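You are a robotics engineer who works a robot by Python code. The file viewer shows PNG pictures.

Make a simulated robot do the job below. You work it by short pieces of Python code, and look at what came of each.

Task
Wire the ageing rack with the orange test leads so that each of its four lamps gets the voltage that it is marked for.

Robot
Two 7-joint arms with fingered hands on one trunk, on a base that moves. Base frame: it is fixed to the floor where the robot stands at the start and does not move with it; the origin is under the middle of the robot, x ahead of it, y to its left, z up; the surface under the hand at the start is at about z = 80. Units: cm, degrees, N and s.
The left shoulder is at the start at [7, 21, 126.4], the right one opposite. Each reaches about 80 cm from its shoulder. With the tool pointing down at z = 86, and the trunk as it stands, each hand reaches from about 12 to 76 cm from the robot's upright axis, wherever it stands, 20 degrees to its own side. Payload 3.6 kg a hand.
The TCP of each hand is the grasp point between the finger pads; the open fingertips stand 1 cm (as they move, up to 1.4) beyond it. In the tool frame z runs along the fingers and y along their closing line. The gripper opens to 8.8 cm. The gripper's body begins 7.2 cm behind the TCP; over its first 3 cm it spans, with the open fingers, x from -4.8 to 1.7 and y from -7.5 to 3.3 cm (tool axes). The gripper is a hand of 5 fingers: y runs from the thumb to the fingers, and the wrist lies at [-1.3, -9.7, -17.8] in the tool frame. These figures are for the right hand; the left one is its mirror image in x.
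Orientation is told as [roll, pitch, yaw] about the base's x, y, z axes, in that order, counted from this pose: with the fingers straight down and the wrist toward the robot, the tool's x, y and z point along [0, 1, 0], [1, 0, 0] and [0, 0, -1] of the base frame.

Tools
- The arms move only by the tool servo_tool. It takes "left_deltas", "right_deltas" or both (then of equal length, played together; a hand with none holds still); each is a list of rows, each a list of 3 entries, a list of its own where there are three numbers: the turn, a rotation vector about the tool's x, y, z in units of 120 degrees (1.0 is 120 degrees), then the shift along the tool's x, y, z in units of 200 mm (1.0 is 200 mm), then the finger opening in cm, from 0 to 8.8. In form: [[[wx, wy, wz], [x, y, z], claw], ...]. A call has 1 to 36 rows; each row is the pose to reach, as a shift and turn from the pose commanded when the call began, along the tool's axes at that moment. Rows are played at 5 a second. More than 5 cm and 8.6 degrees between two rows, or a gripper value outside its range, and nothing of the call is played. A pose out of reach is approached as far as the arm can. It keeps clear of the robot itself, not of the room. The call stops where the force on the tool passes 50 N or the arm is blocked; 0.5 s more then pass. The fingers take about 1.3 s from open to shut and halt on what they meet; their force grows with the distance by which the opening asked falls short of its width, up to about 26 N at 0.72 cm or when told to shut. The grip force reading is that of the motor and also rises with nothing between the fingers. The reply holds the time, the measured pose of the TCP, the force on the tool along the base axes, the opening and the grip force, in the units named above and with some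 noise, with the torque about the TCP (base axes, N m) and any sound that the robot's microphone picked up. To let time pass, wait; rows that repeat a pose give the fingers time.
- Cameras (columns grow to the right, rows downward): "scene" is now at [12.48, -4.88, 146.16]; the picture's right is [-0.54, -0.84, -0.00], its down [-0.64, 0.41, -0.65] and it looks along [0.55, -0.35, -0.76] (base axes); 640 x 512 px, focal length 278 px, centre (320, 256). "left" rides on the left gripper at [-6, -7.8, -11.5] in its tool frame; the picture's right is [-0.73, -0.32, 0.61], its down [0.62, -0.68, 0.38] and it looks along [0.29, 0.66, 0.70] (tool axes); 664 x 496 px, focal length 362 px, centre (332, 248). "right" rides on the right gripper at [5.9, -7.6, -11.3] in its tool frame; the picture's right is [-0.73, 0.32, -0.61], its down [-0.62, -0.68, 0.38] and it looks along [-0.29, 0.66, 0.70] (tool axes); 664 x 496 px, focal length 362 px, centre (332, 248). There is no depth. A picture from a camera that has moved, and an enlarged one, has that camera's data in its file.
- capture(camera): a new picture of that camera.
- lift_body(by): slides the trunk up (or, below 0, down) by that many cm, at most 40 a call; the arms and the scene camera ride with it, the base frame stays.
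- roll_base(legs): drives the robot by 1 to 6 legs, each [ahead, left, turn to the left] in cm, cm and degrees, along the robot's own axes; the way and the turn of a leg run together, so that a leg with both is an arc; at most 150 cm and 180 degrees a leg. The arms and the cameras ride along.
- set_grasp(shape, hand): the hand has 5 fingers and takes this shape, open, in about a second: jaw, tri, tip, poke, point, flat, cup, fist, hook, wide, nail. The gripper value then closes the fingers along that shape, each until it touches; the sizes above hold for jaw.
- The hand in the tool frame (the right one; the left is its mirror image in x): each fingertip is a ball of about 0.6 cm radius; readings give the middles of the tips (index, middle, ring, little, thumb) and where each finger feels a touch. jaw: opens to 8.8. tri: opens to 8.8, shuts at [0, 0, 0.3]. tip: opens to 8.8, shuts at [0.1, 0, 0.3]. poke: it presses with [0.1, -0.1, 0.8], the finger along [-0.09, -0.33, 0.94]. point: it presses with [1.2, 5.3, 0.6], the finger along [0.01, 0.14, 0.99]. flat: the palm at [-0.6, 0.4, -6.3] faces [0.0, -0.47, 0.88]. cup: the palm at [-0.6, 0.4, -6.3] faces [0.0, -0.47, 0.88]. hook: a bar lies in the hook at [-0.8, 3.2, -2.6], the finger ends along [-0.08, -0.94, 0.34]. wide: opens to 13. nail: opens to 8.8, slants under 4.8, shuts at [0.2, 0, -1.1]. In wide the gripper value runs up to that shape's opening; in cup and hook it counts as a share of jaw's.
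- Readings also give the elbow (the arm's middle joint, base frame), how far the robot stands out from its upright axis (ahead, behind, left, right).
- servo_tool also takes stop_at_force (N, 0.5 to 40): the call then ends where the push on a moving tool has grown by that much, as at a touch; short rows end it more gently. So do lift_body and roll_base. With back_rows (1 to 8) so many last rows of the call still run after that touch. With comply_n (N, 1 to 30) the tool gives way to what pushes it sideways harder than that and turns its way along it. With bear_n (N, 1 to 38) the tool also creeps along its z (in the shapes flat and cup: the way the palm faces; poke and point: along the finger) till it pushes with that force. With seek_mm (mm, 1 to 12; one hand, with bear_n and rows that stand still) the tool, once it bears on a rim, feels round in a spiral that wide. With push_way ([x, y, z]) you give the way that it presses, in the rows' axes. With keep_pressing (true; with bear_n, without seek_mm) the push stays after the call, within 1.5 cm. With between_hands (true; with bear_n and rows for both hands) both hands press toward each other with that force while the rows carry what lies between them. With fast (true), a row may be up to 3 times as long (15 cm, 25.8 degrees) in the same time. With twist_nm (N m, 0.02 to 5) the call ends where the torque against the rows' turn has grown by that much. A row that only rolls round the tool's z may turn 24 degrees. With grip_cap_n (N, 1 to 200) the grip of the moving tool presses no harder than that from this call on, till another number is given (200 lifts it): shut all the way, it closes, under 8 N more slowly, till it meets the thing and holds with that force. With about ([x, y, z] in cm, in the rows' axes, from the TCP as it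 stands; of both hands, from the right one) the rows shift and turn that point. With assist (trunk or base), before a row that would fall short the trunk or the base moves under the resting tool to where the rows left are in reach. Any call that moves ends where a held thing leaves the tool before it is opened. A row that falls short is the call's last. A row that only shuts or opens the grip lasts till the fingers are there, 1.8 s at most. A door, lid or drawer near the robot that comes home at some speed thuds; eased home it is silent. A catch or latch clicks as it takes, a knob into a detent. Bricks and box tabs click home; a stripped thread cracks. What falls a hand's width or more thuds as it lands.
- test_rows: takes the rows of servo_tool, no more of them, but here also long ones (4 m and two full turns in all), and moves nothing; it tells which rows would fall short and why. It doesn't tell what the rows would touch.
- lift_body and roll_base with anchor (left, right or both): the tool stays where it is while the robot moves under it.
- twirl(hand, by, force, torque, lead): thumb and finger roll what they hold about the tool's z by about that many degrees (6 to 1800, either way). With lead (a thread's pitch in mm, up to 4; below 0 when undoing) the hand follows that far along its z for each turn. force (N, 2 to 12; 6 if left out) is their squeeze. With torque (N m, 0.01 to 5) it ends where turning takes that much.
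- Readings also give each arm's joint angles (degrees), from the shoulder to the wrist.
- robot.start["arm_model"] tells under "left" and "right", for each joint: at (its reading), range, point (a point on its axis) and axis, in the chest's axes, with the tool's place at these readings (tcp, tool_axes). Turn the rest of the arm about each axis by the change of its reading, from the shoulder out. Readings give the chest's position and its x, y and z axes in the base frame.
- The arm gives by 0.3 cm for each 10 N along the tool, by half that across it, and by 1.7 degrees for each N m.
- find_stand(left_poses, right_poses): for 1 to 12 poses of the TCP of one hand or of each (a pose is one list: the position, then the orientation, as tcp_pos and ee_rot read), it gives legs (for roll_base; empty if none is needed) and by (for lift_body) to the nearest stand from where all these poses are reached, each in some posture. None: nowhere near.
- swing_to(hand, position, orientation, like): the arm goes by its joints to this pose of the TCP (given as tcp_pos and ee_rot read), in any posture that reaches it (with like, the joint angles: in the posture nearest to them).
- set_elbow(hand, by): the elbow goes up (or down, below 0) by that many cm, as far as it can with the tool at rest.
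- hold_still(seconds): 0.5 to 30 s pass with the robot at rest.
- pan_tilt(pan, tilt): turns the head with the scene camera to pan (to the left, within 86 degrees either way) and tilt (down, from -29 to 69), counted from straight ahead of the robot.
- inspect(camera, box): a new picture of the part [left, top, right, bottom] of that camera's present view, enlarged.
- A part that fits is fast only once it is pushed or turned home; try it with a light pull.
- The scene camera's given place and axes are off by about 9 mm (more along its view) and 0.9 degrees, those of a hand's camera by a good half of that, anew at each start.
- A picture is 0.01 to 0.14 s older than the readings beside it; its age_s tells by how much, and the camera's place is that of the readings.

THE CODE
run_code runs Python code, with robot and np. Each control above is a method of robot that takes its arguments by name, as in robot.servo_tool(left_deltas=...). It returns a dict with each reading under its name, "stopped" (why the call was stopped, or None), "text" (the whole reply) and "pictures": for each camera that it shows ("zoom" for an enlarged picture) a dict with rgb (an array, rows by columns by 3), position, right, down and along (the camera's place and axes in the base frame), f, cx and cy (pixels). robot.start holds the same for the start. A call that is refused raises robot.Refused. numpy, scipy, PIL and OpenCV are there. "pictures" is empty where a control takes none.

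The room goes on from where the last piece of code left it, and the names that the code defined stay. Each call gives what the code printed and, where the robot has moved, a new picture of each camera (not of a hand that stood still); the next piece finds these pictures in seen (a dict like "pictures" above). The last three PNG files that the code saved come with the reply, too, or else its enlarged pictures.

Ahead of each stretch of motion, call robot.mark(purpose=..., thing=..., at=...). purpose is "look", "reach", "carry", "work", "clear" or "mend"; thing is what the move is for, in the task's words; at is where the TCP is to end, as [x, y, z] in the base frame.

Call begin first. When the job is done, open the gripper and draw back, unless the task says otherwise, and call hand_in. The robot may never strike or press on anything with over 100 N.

Request:
begin()

```text
The code runs in /workdir/runs/start0.
time: 0.0
left_tcp_pos: [49.13, -10.05, 122.3]
left_ee_rot: [0.0, 0.1, 0.1]
left_force: [-0.1, -1.3, 0.4]
left_moment: [-0.01, 0.0, 0.03]
left_gripper_width: 8.76
left_grasp_force: 0.1
left_shape: jaw
left_fingertips: [[-0.45, 4.91, 0.14], [0.92, 5.08, 0.29], [2.3, 4.87, 0.05], [3.66, 4.85, -1.6], [-0.02, -4.94, 0.1]]
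left_joint angles: [121.6, 3.7, -99.0, 91.8, 84.2, -80.8, 89.1]
left_elbow: [33.36, 19.92, 142.18]
right_tcp_pos: [34.96, -44.81, 125.37]
right_ee_rot: [0.1, 0.1, 0.0]
right_force: [-0.5, 0.1, -0.5]
right_moment: [-0.01, 0.02, -0.01]
right_gripper_width: 8.74
right_grasp_force: 0.0
right_shape: jaw
right_fingertips: [[0.49, 4.94, 0.13], [-0.84, 4.99, 0.26], [-2.35, 5.03, -0.03], [-3.6, 4.74, -1.64], [-0.03, -5.01, 0.04]]
right_joint angles: [50.3, 124.2, -34.0, 119.8, 113.5, -60.1, 9.1]
right_elbow: [-3.89, -47.16, 138.33]
trunk travel left (down, up): [-80.0, 14.0]
robot x, y, heading: [-0.05, 0.01, -0.1]
stands out: [55.4, 26.7, 26.9, 54.5]
chest position: [0.29, -0.19, 126.49]
chest axes: [[1.0, 0.0, -0.0018], [0.0, 1.0, 0.0018], [0.0018, -0.0018, 1.0]]
head pan, tilt: [-32.6, 49.6]
at 0 s; pictures: scene, right, left
```

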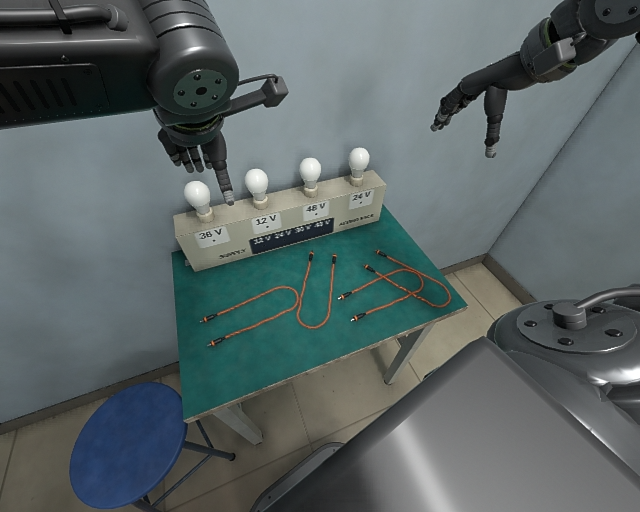

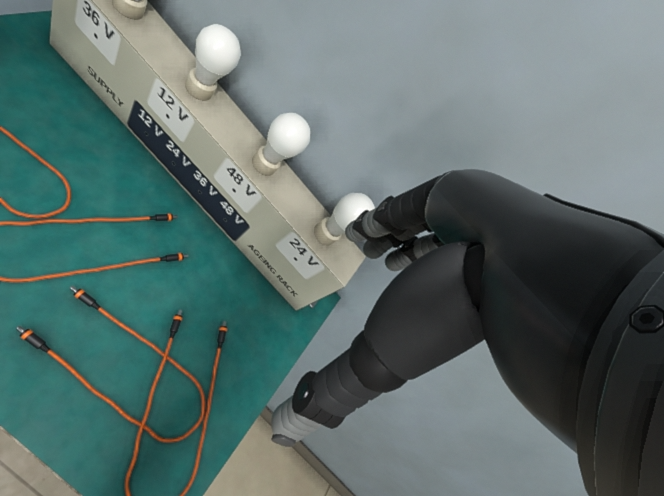

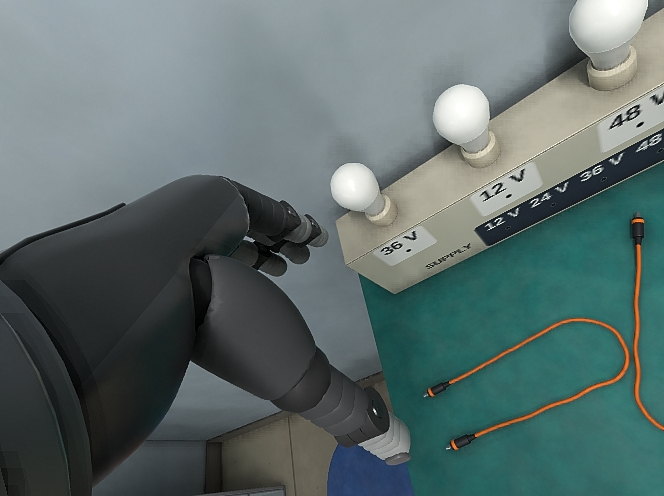

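```python
import json
print(robot.start.keys())
for k,v in robot.start['pictures'].items():
    print(k,{a:(b if a!='rgb' else b.shape) for a,b in v.items()})
print(robot.start['arm_model'])
r=robot.inspect(camera='scene',box=[170,140,400,290])
print(r['text'])
r2=robot.inspect(camera='scene',box=[300,230,470,340])
r3=robot.inspect(camera='scene',box=[185,240,355,360])
```

```text
dict_keys(['stopped', 'text', 'time', 'left_tcp_pos', 'left_ee_rot', 'left_force', 'left_moment', 'left_gripper_width', 'left_grasp_force', 'left_shape', 'left_fingertips', 'left_joint angles', 'left_elbow', 'right_tcp_pos', 'right_ee_rot', 'right_force', 'right_moment', 'right_gripper_width', 'right_grasp_force', 'right_shape', 'right_fingertips', 'right_joint angles', 'right_elbow', 'trunk travel left (down, up)', 'robot x, y, heading', 'stands out', 'chest position', 'chest axes', 'head pan, tilt', 'pictures', 'arm_model'])
scene {'position': array([ 12.48,  -4.88, 146.16]), 'right': array([-5.389e-01, -8.424e-01, -6.000e-04]), 'down': array([-0.6423,  0.4113, -0.6467]), 'along': array([ 0.545 , -0.3481, -0.7628]), 'f': 278.4, 'cx': 320.0, 'cy': 256.0, 'age_s': 0.046, 'rgb': (512, 640, 3)}
right {'position': array([ 27.41, -38.89, 136.44]), 'right': array([ 0.3235, -0.7271,  0.6054]), 'down': array([-0.6816, -0.623 , -0.3839]), 'along': array([ 0.6563, -0.2884, -0.6972]), 'f': 361.9, 'cx': 332.0, 'cy': 248.0, 'age_s': 0.02, 'rgb': (496, 664, 3)}
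left {'position': array([ 41.06, -15.98, 133.8 ]), 'right': array([-0.3248, -0.7254, -0.6069]), 'down': array([-0.6821,  0.6242, -0.3811]), 'along': array([ 0.6553,  0.2902, -0.6975]), 'f': 361.9, 'cx': 332.0, 'cy': 248.0, 'age_s': 0.042, 'rgb': (496, 664, 3)}
{'left': {'at': [121.61, 3.67, -99.02, 91.85, 84.2, -80.82, 89.1], 'range': [[-66.0, 170.0], [-23.0, 147.0], [-147.0, 147.0], [2.0, 144.0], [-164.0, 164.0], [-81.0, 81.0], [-172.0, 172.0]], 'point': [[6.78, 14.47, 0.0], [6.78, 21.26, -0.01], [14.59, 21.86, 4.81], [33.22, 20.38, 15.79], [36.71, 11.28, 16.23], [38.86, -8.28, 13.95], [42.19, -8.29, 9.56]], 'axis': [[0.0, -1.0, 0.0018], [-0.5256, 0.0016, 0.8507], [-0.849, -0.0649, -0.5244], [0.5106, 0.1549, -0.8458], [-0.1087, 0.9874, 0.1152], [-0.797, -0.0173, -0.6037], [-0.6038, 0.0022, 0.7971]], 'slides': [False, False, False, False, False, False, False], 'tcp': [48.6, -9.59, -3.81], 'tool_axes': [[0.0, 1.0, -0.0027], [1.0, 0.0, 0.0025], [0.0025, -0.0027, -1.0]]}, 'right': {'at': [50.26, 124.22, -34.0, 119.78, 113.47, -60.13, 9.11], 'range': [[-66.0, 170.0], [-23.0, 147.0], [-147.0, 147.0], [2.0, 144.0], [-164.0, 164.0], [-81.0, 81.0], [-172.0, 172.0]], 'point': [[6.78, -14.0, 0.05], [6.78, -20.8, 0.06], [2.79, -28.4, 3.38], [-3.93, -47.06, 12.12], [5.41, -48.31, 14.64], [24.88, -45.58, 17.01], [28.2, -45.59, 12.63]], 'axis': [[0.0, -1.0, 0.0018], [-0.6379, -0.0014, -0.7701], [-0.4331, -0.8262, 0.3603], [-0.1712, 0.4678, 0.8671], [0.9832, 0.1379, 0.1197], [0.1265, -0.9871, 0.0982], [0.6038, -0.002, -0.7971]], 'slides': [False, False, False, False, False, False, False], 'tcp': [34.62, -44.37, -0.75], 'tool_axes': [[-0.0002, 1.0, -0.0026], [1.0, 0.0002, 0.0025], [0.0025, -0.0026, -1.0]]}}
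2.78 times; it has an f, cx and cy of its own
at 0 s; pictures: 002_zoom.png, 003_zoom.png, 004_zoom.png
```

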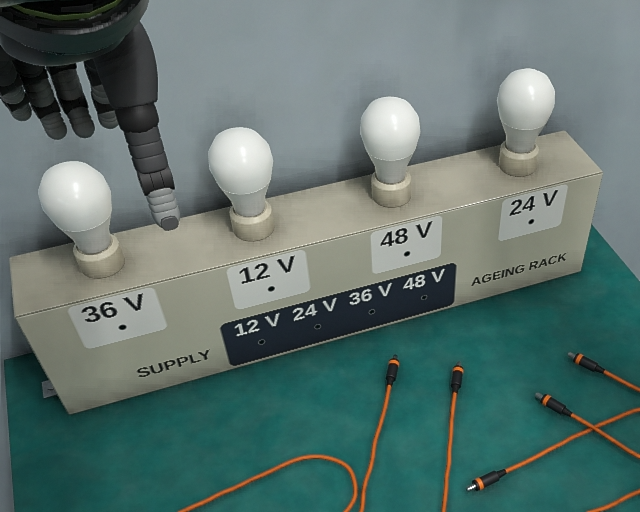

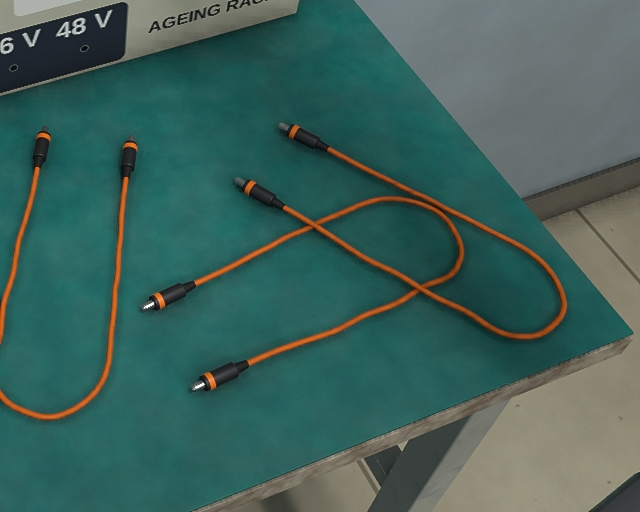

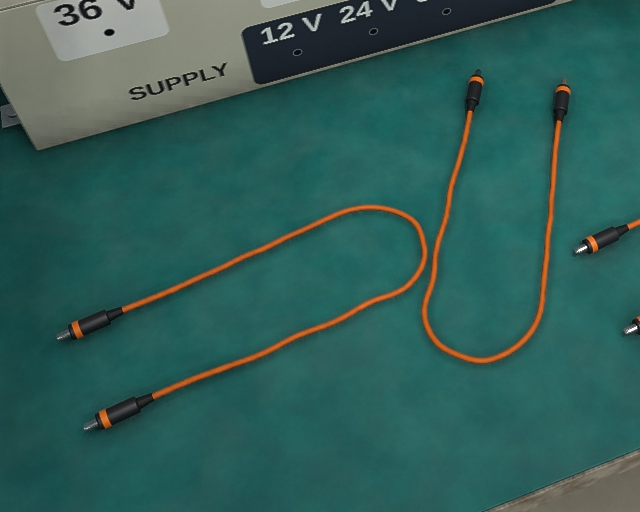

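```python
import cv2
from PIL import Image
def cam(p): return {k:(np.array(v) if k!='rgb' else v) for k,v in p.items()}
def ray(p,u,v):
    d=np.array(p['along'])+np.array(p['right'])*(u-p['cx'])/p['f']+np.array(p['down'])*(v-p['cy'])/p['f']
    return np.array(p['position'],float),d/np.linalg.norm(d)
def onz(p,u,v,z):
    o,d=ray(p,u,v); return o+d*(z-o[2])/d[2]
def proj(p,X):
    q=np.array(X,float)-p['position']
    zz=q@p['along']
    return np.array([p['cx']+p['f']*(q@p['right'])/zz,p['cy']+p['f']*(q@p['down'])/zz])
def tri(obs):
    A=np.zeros((3,3));b=np.zeros(3);rs=[]
    for p,u,v in obs:
        o,d=ray(p,u,v);M=np.eye(3)-np.outer(d,d);A+=M;b+=M@o;rs.append((o,M))
    X=np.linalg.solve(A,b)
    return X,[round(float(np.linalg.norm(M@(X-o))),2) for o,M in rs]
def zoom(c,box):
    return robot.inspect(camera=c,box=box)['pictures']['zoom']
np.set_printoptions(precision=2,suppress=True,linewidth=160)
S0=robot.start['pictures']
Z={}
Z['s1']=zoom('scene',[185,185,385,275])
Z['r1']=zoom('right',[40,0,350,320])
Z['l1']=zoom('left',[330,80,664,300])
for k,v in Z.items(): print(k,{a:(b if a!='rgb' else b.shape) for a,b in v.items()})
```

```text
s1 {'position': array([ 12.48,  -4.88, 146.16]), 'right': array([-0.54, -0.84, -0.  ]), 'down': array([-0.64,  0.41, -0.65]), 'along': array([ 0.55, -0.35, -0.76]), 'f': 890.9, 'cx': 432.0, 'cy': 339.2, 'age_s': 0.046, 'rgb': (512, 640, 3)}
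r1 {'position': array([ 27.41, -38.89, 136.44]), 'right': array([ 0.32, -0.73,  0.61]), 'down': array([-0.68, -0.62, -0.38]), 'along': array([ 0.66, -0.29, -0.7 ]), 'f': 561.0, 'cx': 514.6, 'cy': 384.4, 'age_s': 0.02, 'rgb': (496, 664, 3)}
l1 {'position': array([ 41.06, -15.98, 133.8 ]), 'right': array([-0.32, -0.73, -0.61]), 'down': array([-0.68,  0.62, -0.38]), 'along': array([ 0.66,  0.29, -0.7 ]), 'f': 719.5, 'cx': 4.0, 'cy': 363.3, 'age_s': 0.042, 'rgb': (496, 664, 3)}
at 0 s; pictures: 005_zoom.png, 006_zoom.png, 007_zoom.png
```

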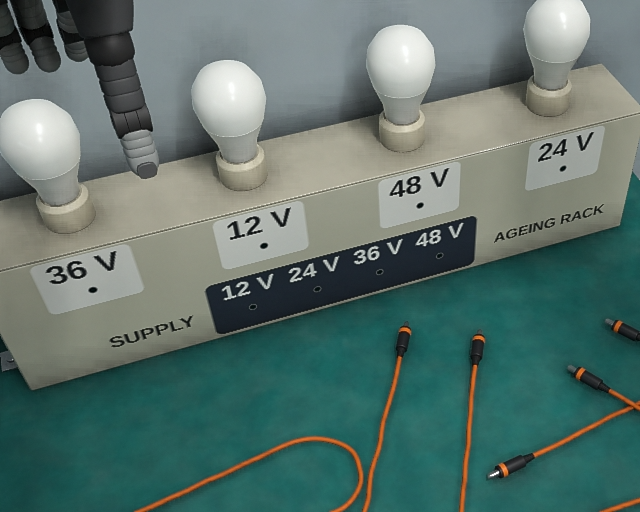

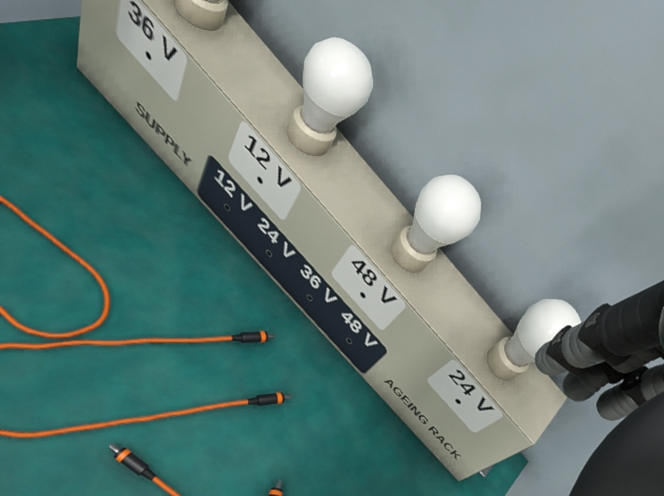

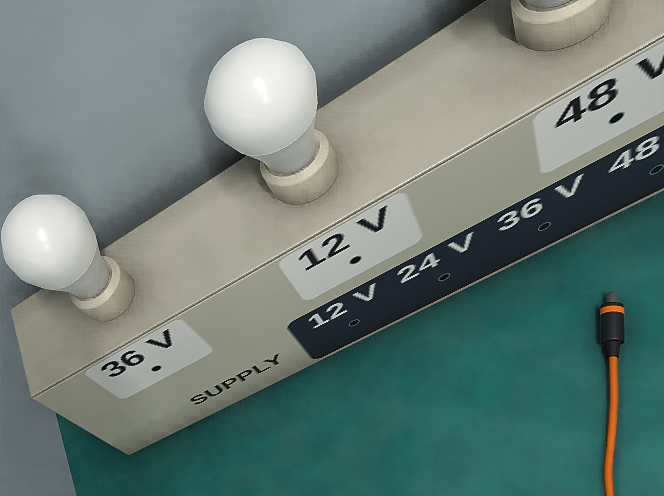

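```python
s,r,l=Z['s1'],Z['r1'],Z['l1']
pts={
'L36':[(s,93,290),(r,148.5,55.5),(l,156.5,368.5)],
'L12':[(s,263.5,245.5),(r,260,180.5),(l,355.5,260)],
'L48':[(s,420,205),(r,363,295),(l,616.5,118)],
'L24':[(s,563,168),(r,458.5,401)],
'S12':[(s,253,307),(r,227,207.5),(l,354,322.5)],
'S24':[(s,317.5,289),(r,268.5,254),(l,444.5,277)],
'S36':[(s,379.5,272),(r,310,298.5),(l,545,226.5)],
'S48':[(s,439.5,255.5),(r,349,341),(l,657,170)],
'cBL':[(s,32,389),(r,78,67),(l,130,454)],
'cBR':[(s,620,226),(r,459,479)],
'cTR':[(s,640,113),(r,535,443)],
}
for k,o in pts.items(): print(k,*tri(o))
Z['r2']=zoom('right',[0,270,130,370])
Z['r3']=zoom('right',[130,190,250,280])
Z['l2']=zoom('left',[405,365,515,460])
```

```text
L36 [72.75 -8.78 89.72] [0.49, 0.44, 0.72]
L12 [ 69.55 -23.56  89.95] [0.52, 0.39, 0.71]
L48 [ 66.23 -38.13  90.39] [0.47, 0.37, 0.69]
L24 [ 63.66 -52.88  90.49] [0.14, 0.14]
S12 [ 69.97 -21.49  82.68] [0.44, 0.42, 0.69]
S24 [ 68.54 -27.76  82.85] [0.49, 0.4, 0.68]
S36 [ 67.21 -34.01  82.93] [0.48, 0.43, 0.72]
S48 [ 65.75 -40.11  83.23] [0.45, 0.43, 0.71]
cBL [74.66 -0.63 79.29] [0.54, 0.46, 0.73]
cBR [ 62.19 -60.87  80.24] [0.04, 0.04]
cTR [ 63.13 -61.52  93.87] [0.15, 0.15]
at 0 s; pictures: 008_zoom.png, 009_zoom.png, 010_zoom.png
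```

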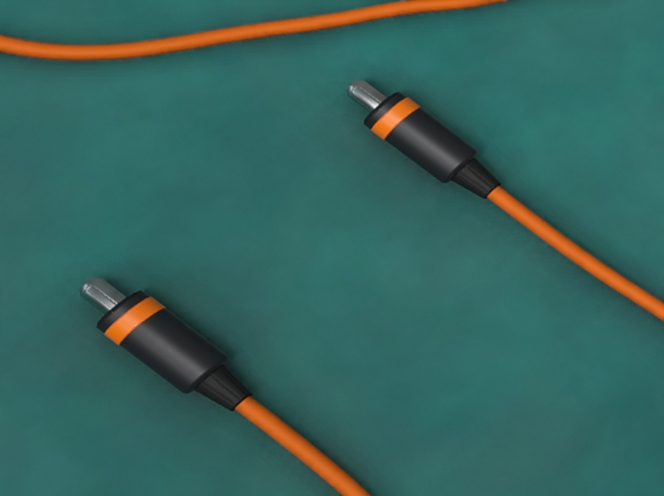

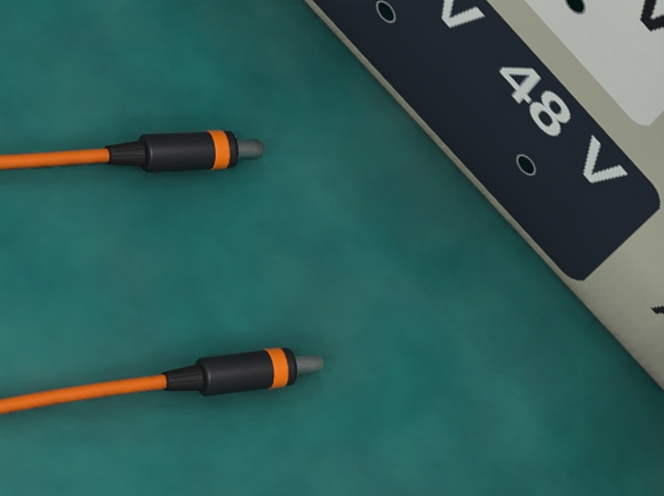

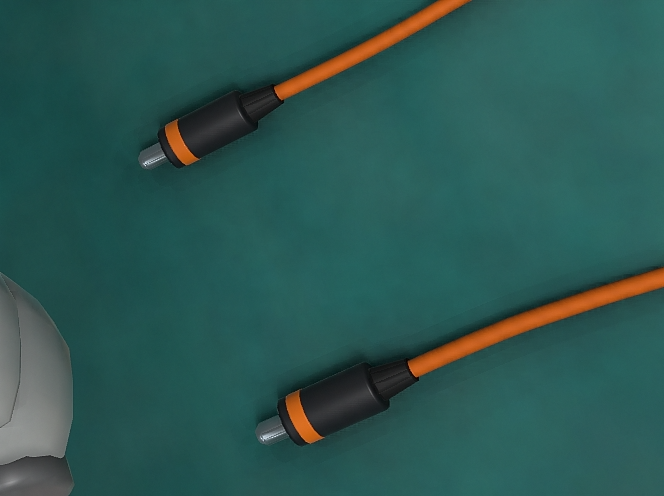

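```python
def topdown(p,z=80.3,x0=20,x1=85,y0=-75,y1=15,s=11,fn=None):
    H=int((x1-x0)*s);W=int((y1-y0)*s)
    xx=x1-(np.arange(H)+.5)/s;yy=y1-(np.arange(W)+.5)/s
    X,Y=np.meshgrid(xx,yy,indexing='ij')
    Q=np.stack([X,Y,np.full_like(X,z)],-1)-p['position']
    zz=Q@p['along']
    u=p['cx']+p['f']*(Q@p['right'])/zz;v=p['cy']+p['f']*(Q@p['down'])/zz
    im=cv2.remap(p['rgb'],(u-.5).astype('f4'),(v-.5).astype('f4'),cv2.INTER_LINEAR)
    for x in range(int(np.ceil(x0/10)*10),int(x1),10):
        r_=int((x1-x)*s);cv2.line(im,(0,r_),(W,r_),(255,255,255),1);cv2.putText(im,str(x),(2,r_-2),0,.45,(255,255,0),1)
    for y in range(int(np.ceil(y0/10)*10),int(y1),10):
        c=int((y1-y)*s);cv2.line(im,(c,0),(c,H),(255,255,255),1);cv2.putText(im,str(y),(c+2,12),0,.45,(255,255,0),1)
    if fn: Image.fromarray(im).save(fn)
    return im
Z['s2']=zoom('scene',[165,180,475,428])
topdown(Z['s2'],fn='top.png')
for uv in [(184,420),(466,306),(172,252),(387,209)]: print(onz(S0['scene'],*uv,80))
Z['s3']=zoom('scene',[355,240,460,324])
Image.fromarray(Z['s3']['rgb']).save('a.png')
```

```text
[37.35 12.81 80.  ]
[ 23.54 -58.76  80.  ]
[86.33  3.36 80.  ]
[ 65.48 -67.65  80.  ]
at 0 s; pictures: top.png, a.png
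```

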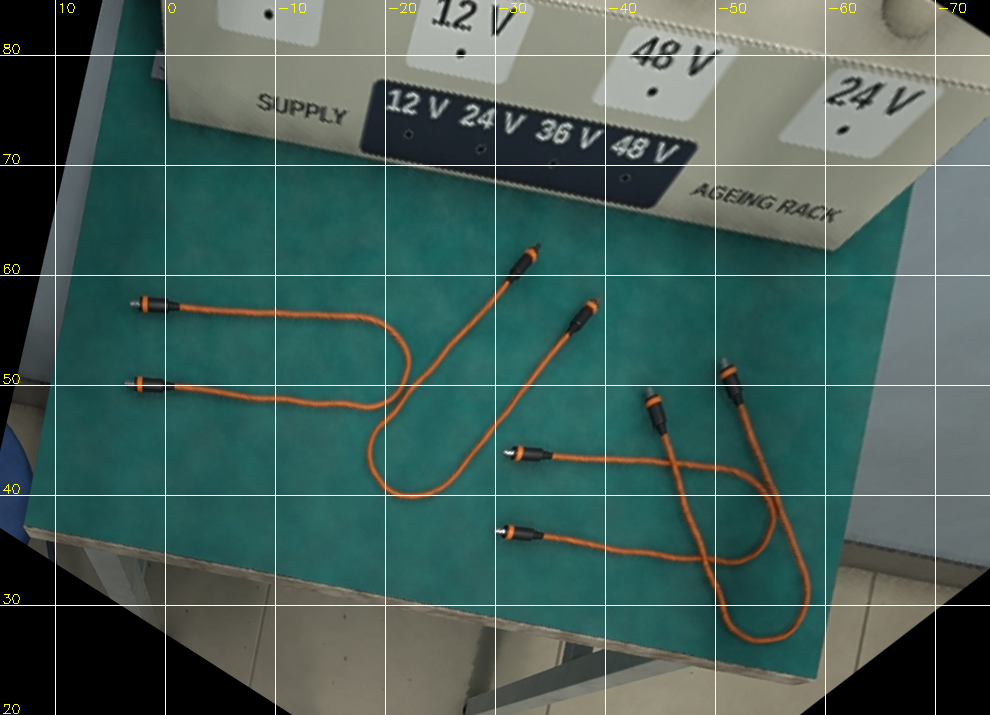

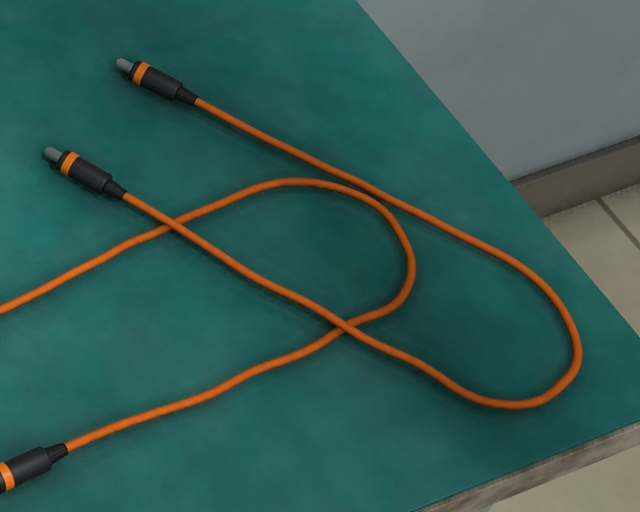

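```python
from scipy.spatial.transform import Rotation as Ro
from scipy.optimize import least_squares
R0=np.array([[0,1,0],[1,0,0],[0,0,-1.]]).T
def rpy2R(e): return Ro.from_euler('xyz',e,degrees=True).as_matrix()@R0
def R2rpy(R): return Ro.from_matrix(R@R0.T).as_euler('xyz',degrees=True)
def Rplug(psi,th,roll=0):
    a=np.array([np.cos(np.radians(psi)),np.sin(np.radians(psi)),0]);up=np.array([0,0,1.])
    t=np.radians(th);z=np.sin(t)*a-np.cos(t)*up;x=np.cos(t)*a+np.sin(t)*up
    R=np.stack([x,np.cross(z,x),z],1)
    return Ro.from_rotvec(a*np.radians(roll)).as_matrix()@R
AM=robot.start['arm_model']
def fk(h,q,chest=np.array([0.29,-0.19,126.49])):
    m=AM[h];T=np.eye(4);P=[]
    for i in range(7):
        p=np.array(m['point'][i]);ax=np.array(m['axis'][i]);ax=ax/np.linalg.norm(ax)
        P.append(T[:3,:3]@p+T[:3,3]+chest)
        R=Ro.from_rotvec(ax*np.radians(q[i]-m['at'][i])).as_matrix()
        Ti=np.eye(4);Ti[:3,:3]=R;Ti[:3,3]=p-R@p;T=T@Ti
    return T[:3,:3]@np.array(m['tcp'])+T[:3,3]+chest, T[:3,:3]@np.array(m['tool_axes']).T,P
def ik(h,p,R,q0,chest=np.array([0.29,-0.19,126.49]),w=0.02):
    rg=np.array(AM[h]['range']);mid=rg.mean(1);half=(rg[:,1]-rg[:,0])/2
    def f(q):
        pp,RR,_=fk(h,q,chest)
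        return np.r_[pp-p,Ro.from_matrix(RR@R.T).as_rotvec()*30,w*10*((q-mid)/half)**3]
    s=least_squares(f,np.clip(q0,rg[:,0]+.1,rg[:,1]-.1),bounds=(rg[:,0],rg[:,1]))
    return s.x,np.linalg.norm(s.fun[:6])
T={'B1':((60.8,-32.3,80.8),-42),'B2':((56.3,-38.1,80.8),-42),'D1':((47.3,-44.5,80.8),17),'D2':((50,-51.3,80.8),17),
'A1':((57.3,0.5,80.8),88),'A2':((50,1,80.8),88),'C1':((43.7,-33.5,80.8),87),'C2':((36.6,-32.5,80.8),85),
'L36':((71,-8.4,90),-12),'L12':((68,-23.2,90),-12),'L48':((64.7,-37.8,90),-12),'L24':((62,-52.5,90),-12),
'S12':((68.4,-21.2,83),-12),'S24':((67,-27.5,83),-12),'S36':((65.6,-33.7,83),-12),'S48':((64.2,-39.8,83),-12)}
for dz in (0,-12):
  print('dz',dz)
  for k,(p,psi) in T.items():
    ch=np.array([0.29,-0.19,126.49+dz])
    q,e=ik('right',np.array(p),Rplug(psi,40),np.array([50,30,0,70,90,-40,0.]),ch)
    P=fk('right',q,ch)[2]
    print(k,np.round(q),round(e,2),'elbow',P[3].round(),'wrist',P[5].round())
poses=[list(p)+list(R2rpy(Rplug(psi,40))) for k,(p,psi) in T.items() if k in('B1','B2','D2','A1','A2','C2','L36','L24','S12','S48')]
print(robot.find_stand(right_poses=[[float(x) for x in p] for p in poses])['text'])
```

```text
dz 0
B1 [ 56.  -9.  82.  11.  43.  70. -10.] 0.67 elbow [ 33. -19. 110.] wrist [ 57. -17.  94.]
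B2 [ 38. -15.  44.  48.  88.  66. -33.] 0.0 elbow [ 27. -15. 104.] wrist [ 54. -23.  94.]
D1 [-10.  18.  15.  93.  -4. -39.  86.] 0.0 elbow [  5. -31.  98.] wrist [ 33. -39.  94.]
D2 [ -2.  24.  18.  79.   7. -34.  75.] 0.0 elbow [  9. -34.  99.] wrist [ 35. -46.  94.]
A1 [ 34.  19. -60.  68.  34. -24.  62.] 0.0 elbow [ 25. -29. 103.] wrist [ 47. -12.  94.]
A2 [ 21.  23. -54.  87.  18. -31.  70.] 0.0 elbow [ 19. -31. 100.] wrist [ 40. -11.  94.]
C1 [-10.  43.  -2.  83.  95. -42. -16.] 0.0 elbow [  6. -42. 104.] wrist [ 33. -45.  94.]
C2 [-27.  37.  11.  96.  89. -42. -15.] 0.0 elbow [ -1. -40. 104.] wrist [ 26. -44.  94.]
L36 [ 60. -23.   5.  11. 110.  72. -26.] 3.17 elbow [ 33.  -9. 115.] wrist [ 58.   2. 104.]
L12 [ 41. -16.  11.  48. 112.  69. -51.] 0.0 elbow [ 29. -13. 106.] wrist [ 58. -11. 103.]
L48 [ 33.  -5.  17.  66. -54. -63. 110.] 0.0 elbow [ 26. -19. 102.] wrist [ 55. -26. 103.]
L24 [ 35.   6.  32.  62. -44. -51.  95.] 0.0 elbow [ 26. -26. 103.] wrist [ 52. -40. 103.]
S12 [ 55. -15.  39.  11.  76.  58. -25.] 0.73 elbow [ 33. -15. 111.] wrist [58. -9. 96.]
S24 [ 42. -10.  14.  35. 109.  59. -41.] 0.0 elbow [ 29. -16. 106.] wrist [ 57. -15.  96.]
S36 [ 36.  -7.  18.  46. 114.  55. -51.] 0.0 elbow [ 27. -18. 104.] wrist [ 55. -22.  96.]
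S48 [ 33.   1.  15.  50. -55. -54. 123.] 0.0 elbow [ 26. -22. 102.] wrist [ 54. -28.  96.]
dz -12
B1 [ 89. -23. 141.  57. -13.  52.  -8.] 0.0 elbow [ 36. -11. 112.] wrist [ 58. -17.  94.]
B2 [  82.  -23.  120.   63. -164.  -45.  152.] 3.38 elbow [ 36. -11. 109.] wrist [ 57. -25.  93.]
D1 [-12.  27.  17. 114.   4. -61.  87.] 0.0 elbow [  4. -36.  88.] wrist [ 33. -39.  94.]
D2 [ -9.  40.  15. 100.  14. -53.  90.] 0.0 elbow [  6. -41.  91.] wrist [ 35. -46.  94.]
A1 [ 44.  28. -63.  91.  34. -41.  76.] 0.0 elbow [ 28. -33.  95.] wrist [ 47. -12.  94.]
A2 [ 35.  33. -62. 107.  22. -47.  85.] 0.0 elbow [ 24. -36.  93.] wrist [ 40. -11.  94.]
C1 [-19.  58.   6. 104.  93. -41.   7.] 0.0 elbow [  5. -47.  98.] wrist [ 33. -45.  94.]
C2 [ 101.  100. -143.  117.  140.   -8.  -25.] 0.01 elbow [  4. -52. 112.] wrist [ 26. -44.  94.]
L36 [ 76. -23. -39.   3. 160.  81. -30.] 0.38 elbow [ 34.  -7. 110.] wrist [ 61.   3. 103.]
L12 [ 45. -21.  14.  67. -69. -78. 110.] 0.0 elbow [ 29. -11.  96.] wrist [ 58. -11. 103.]
L48 [ 41. -13.  26.  81. -58. -71.  90.] 0.0 elbow [ 29. -15.  93.] wrist [ 55. -26. 103.]
L24 [ 47.  -3.  44.  78. -49. -60.  72.] 0.0 elbow [ 31. -22.  95.] wrist [ 52. -40. 103.]
S12 [ 43. -19.  11.  55. 111.  74. -57.] 0.0 elbow [ 29. -11.  95.] wrist [58. -9. 96.]
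S24 [ 38. -14.  12.  65. -63. -72. 114.] 0.0 elbow [ 28. -14.  93.] wrist [ 57. -15.  96.]
S36 [ 36. -11.  17.  72. -59. -69. 106.] 0.0 elbow [ 27. -16.  92.] wrist [ 55. -22.  96.]
S48 [ 35.  -7.  23.  75. -53. -65.  99.] 0.0 elbow [ 27. -19.  91.] wrist [ 54. -28.  96.]
legs: [[0.0, 0.0, 30.0]]
by: -10.0
at 0 s; pictures: scene
```

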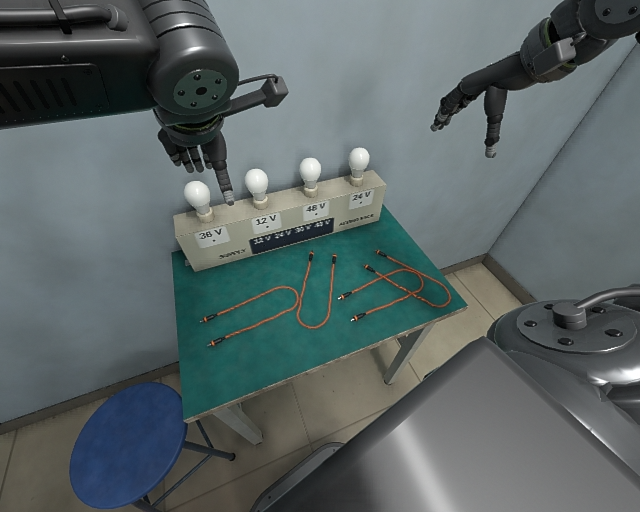

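```python
def Rz(a): return Ro.from_euler('z',a,degrees=True).as_matrix()
sc=S0['scene']
print('stool',[onz(sc,*uv,z).round() for z in (45,55) for uv in [(128,443),(182,400),(150,495),(185,440)]])
print('stool foot',onz(sc,233,457,0),'legs',onz(sc,255,442,0),onz(sc,389,382,0), 'base edge',onz(sc,330,443,25),onz(sc,255,505,25))
rg=np.array(AM['right']['range'])
keys=['B1','B2','D2','A1','A2','C1','C2','L36','L24','S12','S48']
def ev(bx,by,hd,dz,keys=keys,pr=False):
    out=[]
    for k in keys:
        p,psi=T[k]
        pl=Rz(-hd)@(np.array(p)-[bx,by,0]);ch=np.array([0.29,-0.19,126.49+dz])
        q0=np.array([30,20,10,70,-40,-45,100.]) if psi<40 else np.array([20,30,0,80,60,-35,20.])
        q,e=ik('right',pl,Rplug(psi-hd,40),q0,ch)
        m=np.minimum(q-rg[:,0],rg[:,1]-q);m[3]-=15 if q[3]<60 else 0
        out.append((round(m.min()-e*20),k))
        if pr: print(k,q.round(),round(e,2),(Rz(hd)@fk('right',q,ch)[2][3]+[bx,by,0]).round())
    return sorted(out)[:3]
import time;t=time.time()
for c in [(0,0,30,-5),(6,10,20,0),(6,10,20,-6),(8,20,0,0),(8,20,0,-6),(8,14,10,-4),(10,25,-12,-4),(5,5,30,0)]:
    print(c,ev(*c))
print(time.time()-t)
```

```text
stool [array([53., 38., 45.]), array([57., 21., 45.]), array([37., 35., 45.]), array([45., 23., 45.]), array([49., 34., 55.]), array([52., 19., 55.]), array([35., 31., 55.]), array([42., 21., 55.])]
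stool foot [42.16 20.33  0.  ] legs [42.05 10.21  0.  ] [ 29.2  -56.21   0.  ] base edge [ 22.01 -15.21  25.  ] [21.18 14.68 25.  ]
(0, 0, 30, -5) [(5, 'L36'), (12, 'B1'), (13, 'B2')]
(6, 10, 20, 0) [(7, 'L36'), (15, 'B1'), (17, 'B2')]
(6, 10, 20, -6) [(4, 'L36'), (11, 'B1'), (14, 'B2')]
(8, 20, 0, 0) [(11, 'L36'), (13, 'C1'), (15, 'D2')]
(8, 20, 0, -6) [(7, 'L36'), (16, 'B1'), (16, 'C1')]
(8, 14, 10, -4) [(5, 'L36'), (13, 'B1'), (16, 'B2')]
(10, 25, -12, -4) [(-40, 'L24'), (-23, 'D2'), (-2, 'C1')]
(5, 5, 30, 0) [(6, 'L36'), (14, 'B1'), (16, 'B2')]
30.220059871673584
at 0 s; pictures: none, as the robot has not moved
```

```python
def ev(bx,by,hd,dz,keys=keys,pr=False,rl=20,rs=0):
    out=[]
    for k in keys:
        p,psi=T[k]
        pl=Rz(-hd)@(np.array(p)-[bx,by,0]);ch=np.array([0.29,-0.19,126.49+dz])
        q0=np.array([30,20,10,70,-40,-45,100.]) if psi<40 else np.array([20,30,0,80,60,-35,20.])
        q,e=ik('right',pl,Rplug(psi-hd,40,rl if k[0]=='L' else rs if k[0]=='S' else 0),q0,ch)
        m=np.minimum(q-rg[:,0],rg[:,1]-q);m[3]-=15 if q[3]<60 else 0
        out.append((round(m.min()-e*20),k))
        if pr: print(k,q.round(),round(e,2),(Rz(hd)@fk('right',q,ch)[2][3]+[bx,by,0]).round())
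    return sorted(out)[:3]
for c in [(5,12,15,0),(6,16,8,-3),(4,8,25,-3)]:
    print(c);print(ev(*c,pr=True))
```

```text
(5, 12, 15, 0)
B1 [ 33.  -6.  64.  65. -84. -56. 131.] 0.0 [ 35.  -1. 102.]
B2 [ 29.  -4.  68.  73. -75. -51. 120.] 0.0 [ 33.  -3. 100.]
D2 [ -9.  26.  63.  62.  48. -35.  19.] 0.0 [ 19. -23. 100.]
A1 [  1.  50. -34.  95.  37. -17.  63.] 0.0 [ 26. -28. 106.]
A2 [-15.  50. -25. 107.  17. -19.  78.] 0.0 [ 20. -29. 106.]
C1 [-33.  39.  37.  65. 113. -61. -43.] 0.0 [ 13. -29. 106.]
C2 [-43.  28.  46.  76. 110. -63. -43.] 0.0 [  6. -27. 106.]
L36 [ 27. -13.  28.  86. -46. -72. 111.] 0.0 [ 31.   3. 101.]
L24 [ -2.  54.  25.  56.  32. -50. 102.] 0.0 [ 26. -31. 109.]
S12 [ 20.  -3.  30.  74. -56. -58. 116.] 0.0 [30. -3. 99.]
S48 [ 19.  10.  52.  69. -38. -44.  92.] 0.0 [ 30. -11.  99.]
[(9, 'L36'), (17, 'B1'), (18, 'C2')]
(6, 16, 8, -3)
B1 [ 35.  -6.  57.  66. -81. -57. 125.] 0.0 [35. -0. 99.]
B2 [ 31.  -3.  62.  73. -73. -53. 115.] 0.0 [33. -2. 98.]
D2 [ -6.  34.  52.  59.  50. -36.  23.] 0.0 [ 18. -23.  99.]
A1 [ 11.  55. -43.  97.  48. -18.  56.] 0.0 [ 25. -27. 105.]
A2 [ -7.  58. -34. 110.  26. -19.  75.] 0.0 [ 20. -29. 106.]
C1 [-28.  49.  28.  63. 118. -62. -42.] 0.0 [ 13. -29. 106.]
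C2 [-41.  39.  41.  75. 113. -64. -41.] 0.0 [  6. -26. 105.]
L36 [ 30. -15.  24.  86. -45. -75. 106.] 0.0 [32.  5. 99.]
L24 [ 18.  65. -11.  47.  49. -44. 104.] 0.0 [ 27. -30. 112.]
S12 [ 23.  -3.  26.  75. -53. -60. 110.] 0.0 [30. -2. 96.]
S48 [ 24.  11.  46.  68. -35. -45.  87.] 0.0 [ 31. -10.  97.]
[(6, 'L36'), (17, 'B1'), (17, 'C2')]
(4, 8, 25, -3)
B1 [ 37.  -8.  78.  79. -86. -53. 122.] 0.0 [ 36.   2. 100.]
B2 [ 35.  -6.  85.  86. -77. -47. 110.] 0.0 [36. -0. 99.]
D2 [-18.  19.  75.  76.  43. -41.  27.] 0.0 [ 17. -23.  96.]
A1 [-15.  51. -15. 105.  26. -23.  75.] 0.0 [ 27. -30. 104.]
A2 [-30.  44.  -7. 116.  14. -26.  78.] 0.0 [ 20. -31. 103.]
C1 [-44.  27.  53.  79. 106. -63. -35.] 0.0 [ 11. -30. 103.]
C2 [-50.  15.  58.  87. 106. -65. -37.] 0.0 [  5. -27. 104.]
L36 [ 32. -17.  41.  94. -53. -73. 104.] 0.0 [32.  6. 99.]
L24 [-21.  47.  51.  71.  28. -60. 103.] 0.0 [ 25. -32. 105.]
S12 [ 20.  -6.  43.  85. -58. -61. 108.] 0.0 [30. -2. 95.]
S48 [ 19.   6.  66.  83. -36. -48.  82.] 0.0 [32. -9. 95.]
[(6, 'L36'), (15, 'B1'), (16, 'C2')]
at 0 s; pictures: none, as the robot has not moved
```

```python
def rotm(ax,a):
    K=np.array([[0,-ax[2],ax[1]],[ax[2],0,-ax[0]],[-ax[1],ax[0],0]]);return np.eye(3)+np.sin(a)*K+(1-np.cos(a))*K@K
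_A={h:(np.array(AM[h]['point']),np.array(AM[h]['axis'])/np.linalg.norm(AM[h]['axis'],axis=1)[:,None],np.array(AM[h]['at']),np.array(AM[h]['tcp']),np.array(AM[h]['tool_axes']).T) for h in AM}
def fkj(h,q):
    pt,ax,at,tcp,Rt=_A[h];R=np.eye(3);t=np.zeros(3);P=[];A=[]
    for i in range(7):
        P.append(R@pt[i]+t);A.append(R@ax[i]);Ri=rotm(ax[i],np.radians(q[i]-at[i]))
        t=t+R@(pt[i]-Ri@pt[i]);R=R@Ri
    p=R@tcp+t;P=np.array(P);A=np.array(A)
    return p,R@Rt,np.r_[np.cross(A,p-P).T,30*A.T],P
def ikn(h,p,R,q,n=60):
    rg=np.array(AM[h]['range']);q=np.array(q,float)
    for it in range(n):
        pp,RR,J,P=fkj(h,q);e=np.r_[p-pp,30*Ro.from_matrix(R@RR.T).as_rotvec()]
        Ji=J.T@np.linalg.inv(J@J.T+(1 if it<n-8 else .01)*np.eye(6))
        g=(np.exp(-np.clip(q-rg[:,0],0,99)/12)-np.exp(-np.clip(rg[:,1]-q,0,99)/12))*(0.6 if it<n-8 else 0)
        dq=Ji@e+(np.eye(7)-Ji@J)@g
        q=np.clip(q+np.degrees(dq*min(1,.3/(np.abs(dq).max()+1e-9))),rg[:,0],rg[:,1])
    return q,np.linalg.norm(e),P
def ev(bx,by,hd,dz,keys=keys,pr=False,rl=20,rs=0):
    out=[]
    for k in keys:
        p,psi=T[k]
        pl=Rz(-hd)@(np.array(p)-[bx,by,0]);ch=np.array([0.29,-0.19,126.49+dz])
        q0=np.array([30,20,10,70,-40,-45,100.]) if psi<40 else np.array([20,30,0,80,60,-35,20.])
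        q,e,P=ikn('right',pl-ch,Rplug(psi-hd,40,rl if k[0]=='L' else rs if k[0]=='S' else 0),q0)
        m=np.minimum(q-rg[:,0],rg[:,1]-q);m[3]-=15 if q[3]<60 else 0
        out.append((round(m.min()-e*20),k))
        if pr: print(k,q.round(),round(e,2),(Rz(hd)@(P[3]+ch)+[bx,by,0]).round())
    return sorted(out)[:3]
for c in [(0,0,0,-8),(8,0,0,0),(8,0,0,-6),(8,6,0,0),(8,6,0,-6),(8,12,0,0),(8,12,0,-5),(7,6,8,-3),(5,12,15,0)]:
    print(c,ev(*c,rl=25))
ev(8,10,0,-3,pr=True,rl=25)
```

```text
(0, 0, 0, -8) [(0, 'L36'), (2, 'B1'), (4, 'B2')]
(8, 0, 0, 0) [(0, 'L36'), (4, 'B1'), (7, 'B2')]
(8, 0, 0, -6) [(-73, 'L36'), (0, 'B1'), (3, 'B2')]
(8, 6, 0, 0) [(2, 'L36'), (8, 'B1'), (11, 'B2')]
(8, 6, 0, -6) [(-28, 'L36'), (4, 'B1'), (8, 'B2')]
(8, 12, 0, 0) [(4, 'L36'), (13, 'B1'), (16, 'B2')]
(8, 12, 0, -5) [(0, 'L36'), (10, 'B1'), (13, 'B2')]
(7, 6, 8, -3) [(1, 'L36'), (8, 'B1'), (11, 'B2')]
(5, 12, 15, 0) [(8, 'L36'), (17, 'B1'), (19, 'B2')]
B1 [ 28. -14.  35.  68. -77. -69. 132.] 0.0 [31. -5. 98.]
B2 [ 22. -10.  38.  78. -69. -65. 123.] 0.0 [29. -7. 96.]
D2 [-19.  43.  20.  78.  31. -26.  75.] 0.0 [ 11. -33. 102.]
A1 [ 10.  32. -35.  97.  40. -35.  45.] 0.0 [ 22. -26.  98.]
A2 [ -5.  33. -29. 111.  30. -36.  49.] 0.0 [ 15. -27.  97.]
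C1 [-29.  53.  12.  81. 119. -47. -34.] 0.0 [  9. -36. 107.]
C2 [-42.  40.  29.  92. 109. -53. -32.] 0.0 [  2. -32. 105.]
L36 [ 27. -18.   5.  83. -41. -80. 119.] 0.0 [31. -2. 99.]
L24 [ 18.  56.  -6.  66.  37. -57. 112.] 0.0 [ 23. -36. 108.]
S12 [ 22.  -8.   8.  74. -56. -67. 119.] 0.0 [29. -7. 96.]
S48 [ 19.   7.  23.  76. -37. -56. 101.] 0.0 [ 27. -16.  96.]
at 0 s; pictures: none, as the robot has not moved
```

```python
for c in [(6,14,12,0),(6,14,12,4),(8,18,5,3),(6,10,20,3),(8,14,15,4)]:
    print(c,ev(*c,rl=10),ev(*c,keys=['L36'],rl=0),ev(*c,keys=['L36'],rl=25),ev(*c,keys=['L36'],rl=40))
ev(7,14,13,3,keys=list(T),pr=True,rl=10)
```

```text
(6, 14, 12, 0) [(9, 'L36'), (17, 'B1'), (20, 'B2')] [(9, 'L36')] [(7, 'L36')] [(4, 'L36')]
(6, 14, 12, 4) [(12, 'L36'), (21, 'B1'), (21, 'C1')] [(12, 'L36')] [(11, 'L36')] [(8, 'L36')]
(8, 18, 5, 3) [(11, 'L36'), (13, 'D2'), (16, 'C1')] [(12, 'L36')] [(10, 'L36')] [(7, 'L36')]
(6, 10, 20, 3) [(10, 'L36'), (17, 'B1'), (20, 'B2')] [(10, 'L36')] [(9, 'L36')] [(6, 'L36')]
(8, 14, 15, 4) [(11, 'L36'), (19, 'C2'), (20, 'B1')] [(11, 'L36')] [(10, 'L36')] [(7, 'L36')]
B1 [ 30.  -4.  62.  60. -84. -53. 135.] 0.0 [ 35.  -2. 104.]
B2 [ 24.  -1.  64.  67. -72. -50. 126.] 0.0 [ 33.  -4. 102.]
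D1 [-35.  34.  31.  73.  28. -13.  80.] 0.0 [ 11. -26. 108.]
D2 [-27.  55.   4.  49.  42.   3.  92.] 0.0 [ 19. -31. 113.]
A1 [ -8.  36. -15.  90.  58. -24.  24.] 0.0 [ 22. -22. 104.]
A2 [-22.  34. -10. 102.  49. -22.  29.] 0.0 [ 16. -23. 105.]
C1 [-30.  46.  23.  53. 127. -60. -55.] 0.0 [ 16. -29. 110.]
C2 [-42.  36.  35.  65. 123. -60. -55.] 0.0 [  9. -27. 110.]
L36 [ 22. -11.  20.  81. -53. -70. 117.] 0.0 [ 31.   3. 103.]
L12 [ 19.  -3.  36.  88. -38. -63.  99.] 0.0 [ 31.  -2. 101.]
L48 [ 16.  12.  47.  81. -20. -58.  86.] 0.0 [ 30. -11. 102.]
L24 [  8.  41.  37.  53.   7. -46.  91.] 0.0 [ 29. -25. 108.]
S12 [ 16.   1.  25.  70. -53. -57. 121.] 0.0 [ 30.  -4. 101.]
S24 [ 14.   6.  30.  71. -46. -53. 116.] 0.0 [ 29.  -7. 101.]
S36 [ 12.  12.  34.  68. -39. -48. 111.] 0.0 [ 29. -10. 101.]
S48 [ 11.  19.  36.  63. -32. -44. 108.] 0.0 [ 29. -14. 102.]
at 0 s; pictures: none, as the robot has not moved
```

```python
def dims(p,P,dpx,z=80.7):
    X=[onz(p,*uv,z) for uv in P]
    d=(X[1]-p['position'])@p['along']
    print([round(np.linalg.norm(x-X[0]),2) for x in X],'dia',[round(a*d/p['f'],2) for a in dpx],'pos',X[1],X[2],'heading',np.degrees(np.arctan2(*(X[0]-X[-1])[1::-1])).round(1))
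dims(Z['r3'],[(325,363),(291,366),(202,377),(165,382)],[39,18,14])
dims(Z['r3'],[(264,148),(234,149),(146,153),(107,156)],[39,18,14])
dims(Z['r2'],[(85,285),(121,313),(209,374),(243,405)],[58,25,22])
dims(Z['r2'],[(352,86),(384,110),(458,165),(494,193)],[50,22,19])
dims(Z['l2'],[(257,436),(290,424),(378,386),(415,366)],[53,24,20])
dims(Z['l2'],[(139,161),(170,147),(248,109),(280,92)],[46,21,17])
Z['r4']=zoom('right',[160,295,250,362])
Z['l3']=zoom('left',[470,150,600,247])
Z['l4']=zoom('left',[575,105,664,172])
```

```text
[np.float64(0.0), np.float64(0.99), np.float64(3.51), np.float64(4.51)] dia [np.float64(1.14), np.float64(0.53), np.float64(0.41)] pos [ 56.96 -39.04  80.7 ] [ 55.06 -37.4   80.7 ] heading -41.2
[np.float64(0.0), np.float64(0.89), np.float64(3.39), np.float64(4.46)] dia [np.float64(1.17), np.float64(0.54), np.float64(0.42)] pos [ 61.62 -33.75  80.7 ] [ 59.73 -32.11  80.7 ] heading -40.7
[np.float64(0.0), np.float64(1.01), np.float64(3.38), np.float64(4.44)] dia [np.float64(1.38), np.float64(0.6), np.float64(0.52)] pos [ 36.87 -31.05  80.7 ] [ 36.68 -33.41  80.7 ] heading 83.1
[np.float64(0.0), np.float64(0.98), np.float64(3.27), np.float64(4.43)] dia [np.float64(1.33), np.float64(0.58), np.float64(0.5)] pos [ 43.87 -31.89  80.7 ] [ 43.7  -34.17  80.7 ] heading 85.2
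[np.float64(0.0), np.float64(0.95), np.float64(3.48), np.float64(4.57)] dia [np.float64(1.35), np.float64(0.61), np.float64(0.51)] pos [49.41  2.8  80.7 ] [49.19  0.27 80.7 ] heading 85.5
[np.float64(0.0), np.float64(1.01), np.float64(3.52), np.float64(4.54)] dia [np.float64(1.28), np.float64(0.58), np.float64(0.47)] pos [56.51  2.17 80.7 ] [56.26 -0.33 80.7 ] heading 84.5
at 0 s; pictures: 015_zoom.png, 016_zoom.png, 017_zoom.png
```

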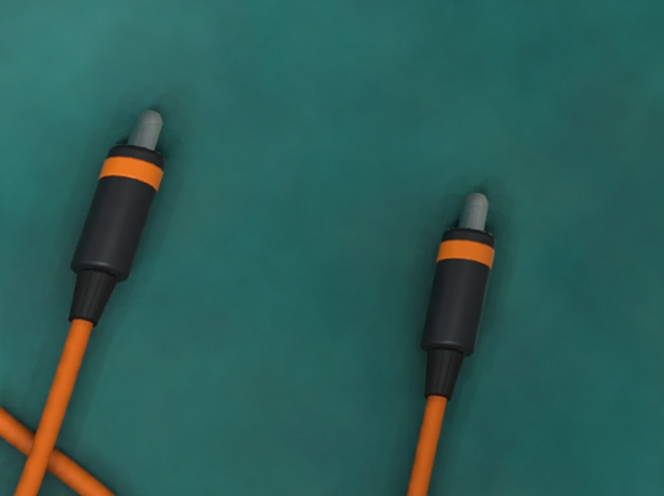

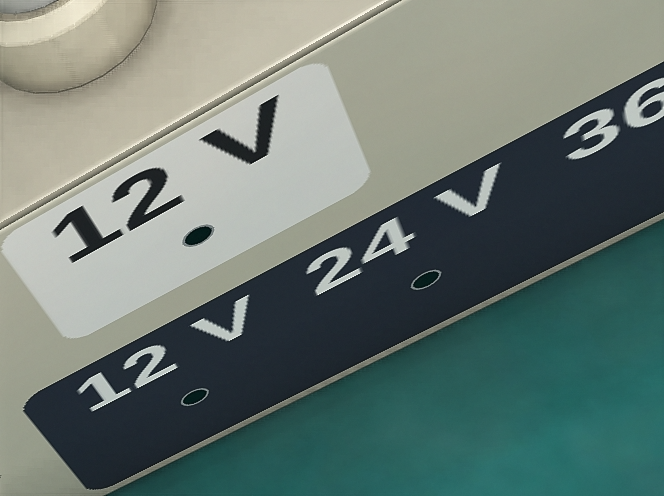

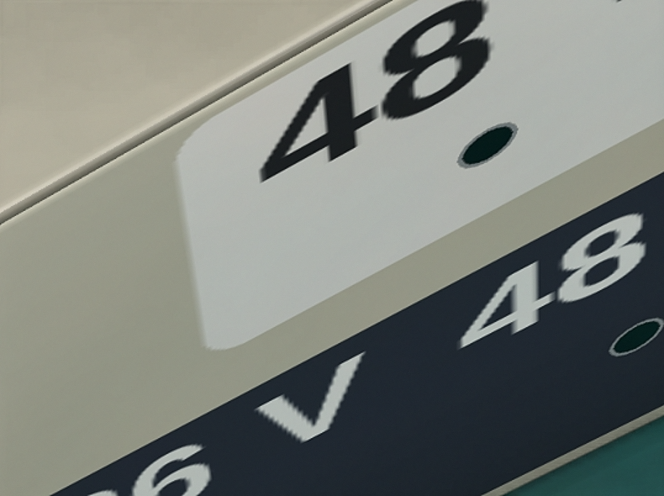

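```python
robot.mark(purpose='reach',thing='stand at the ageing rack',at=[49.5,-23.5,125])
o=robot.roll_base(legs=[[7.3,12.3,12]]);print(o['text'])
o=robot.pan_tilt(pan=-50,tilt=50)
o=robot.set_grasp(shape='tip',hand='right');print(o['text'])
```

```text
time: 2.1
left_tcp_pos: [55.81, 13.16, 122.37]
left_ee_rot: [0.2, 0.1, 11.8]
left_force: [0.2, 0.2, -0.3]
left_moment: [0.03, -0.03, 0.02]
left_gripper_width: 8.76
left_grasp_force: 0.1
left_shape: jaw
left_fingertips: [[-0.45, 4.91, 0.14], [0.92, 5.08, 0.29], [2.3, 4.87, 0.05], [3.66, 4.85, -1.6], [-0.02, -4.94, 0.1]]
left_joint angles: [121.6, 3.5, -99.0, 91.6, 84.3, -80.9, 89.0]
left_elbow: [34.33, 39.42, 142.48]
right_tcp_pos: [49.06, -23.73, 125.32]
right_ee_rot: [0.2, 0.0, 11.8]
right_force: [0.9, 0.2, 0.7]
right_moment: [0.04, -0.01, -0.03]
right_gripper_width: 8.74
right_grasp_force: 0.0
right_shape: jaw
right_fingertips: [[0.49, 4.94, 0.13], [-0.84, 4.99, 0.26], [-2.35, 5.03, -0.03], [-3.6, 4.74, -1.64], [-0.03, -5.01, 0.04]]
right_joint angles: [50.4, 124.2, -34.1, 119.7, 113.6, -60.2, 9.0]
right_elbow: [11.57, -33.75, 138.39]
trunk travel left (down, up): [-80.0, 14.0]
robot x, y, heading: [5.73, 12.87, 11.8]
stands out: [55.4, 26.7, 26.8, 54.7]
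chest position: [5.94, 12.87, 126.38]
chest axes: [[0.9788, 0.2046, -0.0012], [-0.2046, 0.9788, 0.0028], [0.0017, -0.0025, 1.0]]
head pan, tilt: [-32.6, 49.6]
time: 4.2
left_tcp_pos: [55.75, 13.29, 122.63]
left_ee_rot: [0.1, 0.1, 11.8]
left_force: [-0.3, -0.1, 0.2]
left_moment: [-0.01, 0.01, 0.02]
left_gripper_width: 8.76
left_grasp_force: 0.0
left_shape: jaw
left_fingertips: [[-0.45, 4.91, 0.14], [0.92, 5.08, 0.29], [2.3, 4.87, 0.05], [3.66, 4.85, -1.6], [-0.02, -4.94, 0.1]]
left_joint angles: [121.6, 3.6, -99.0, 91.7, 84.3, -80.9, 89.0]
left_elbow: [34.33, 39.42, 142.48]
right_tcp_pos: [49.11, -23.68, 125.31]
right_ee_rot: [0.1, 0.0, 11.8]
right_force: [0.1, 0.1, -0.8]
right_moment: [-0.01, 0.01, 0.01]
right_gripper_width: 8.29
right_grasp_force: 0.1
right_shape: tip
right_fingertips: [[-0.01, 4.92, 0.2], [-0.76, -0.31, -3.59], [-2.03, -0.61, -4.2], [-3.15, -0.75, -4.73], [-0.03, -5.01, 0.04]]
right_joint angles: [50.3, 124.2, -34.0, 119.7, 113.6, -60.2, 9.0]
right_elbow: [11.83, -33.86, 138.43]
trunk travel left (down, up): [-80.0, 14.0]
robot x, y, heading: [5.73, 12.87, 11.8]
stands out: [55.4, 26.7, 26.9, 54.6]
chest position: [5.94, 12.99, 126.52]
chest axes: [[0.9788, 0.2047, -0.0017], [-0.2047, 0.9788, 0.0018], [0.0021, -0.0015, 1.0]]
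head pan, tilt: [-49.9, 50.0]
at 4 s; pictures: scene, right, left
```

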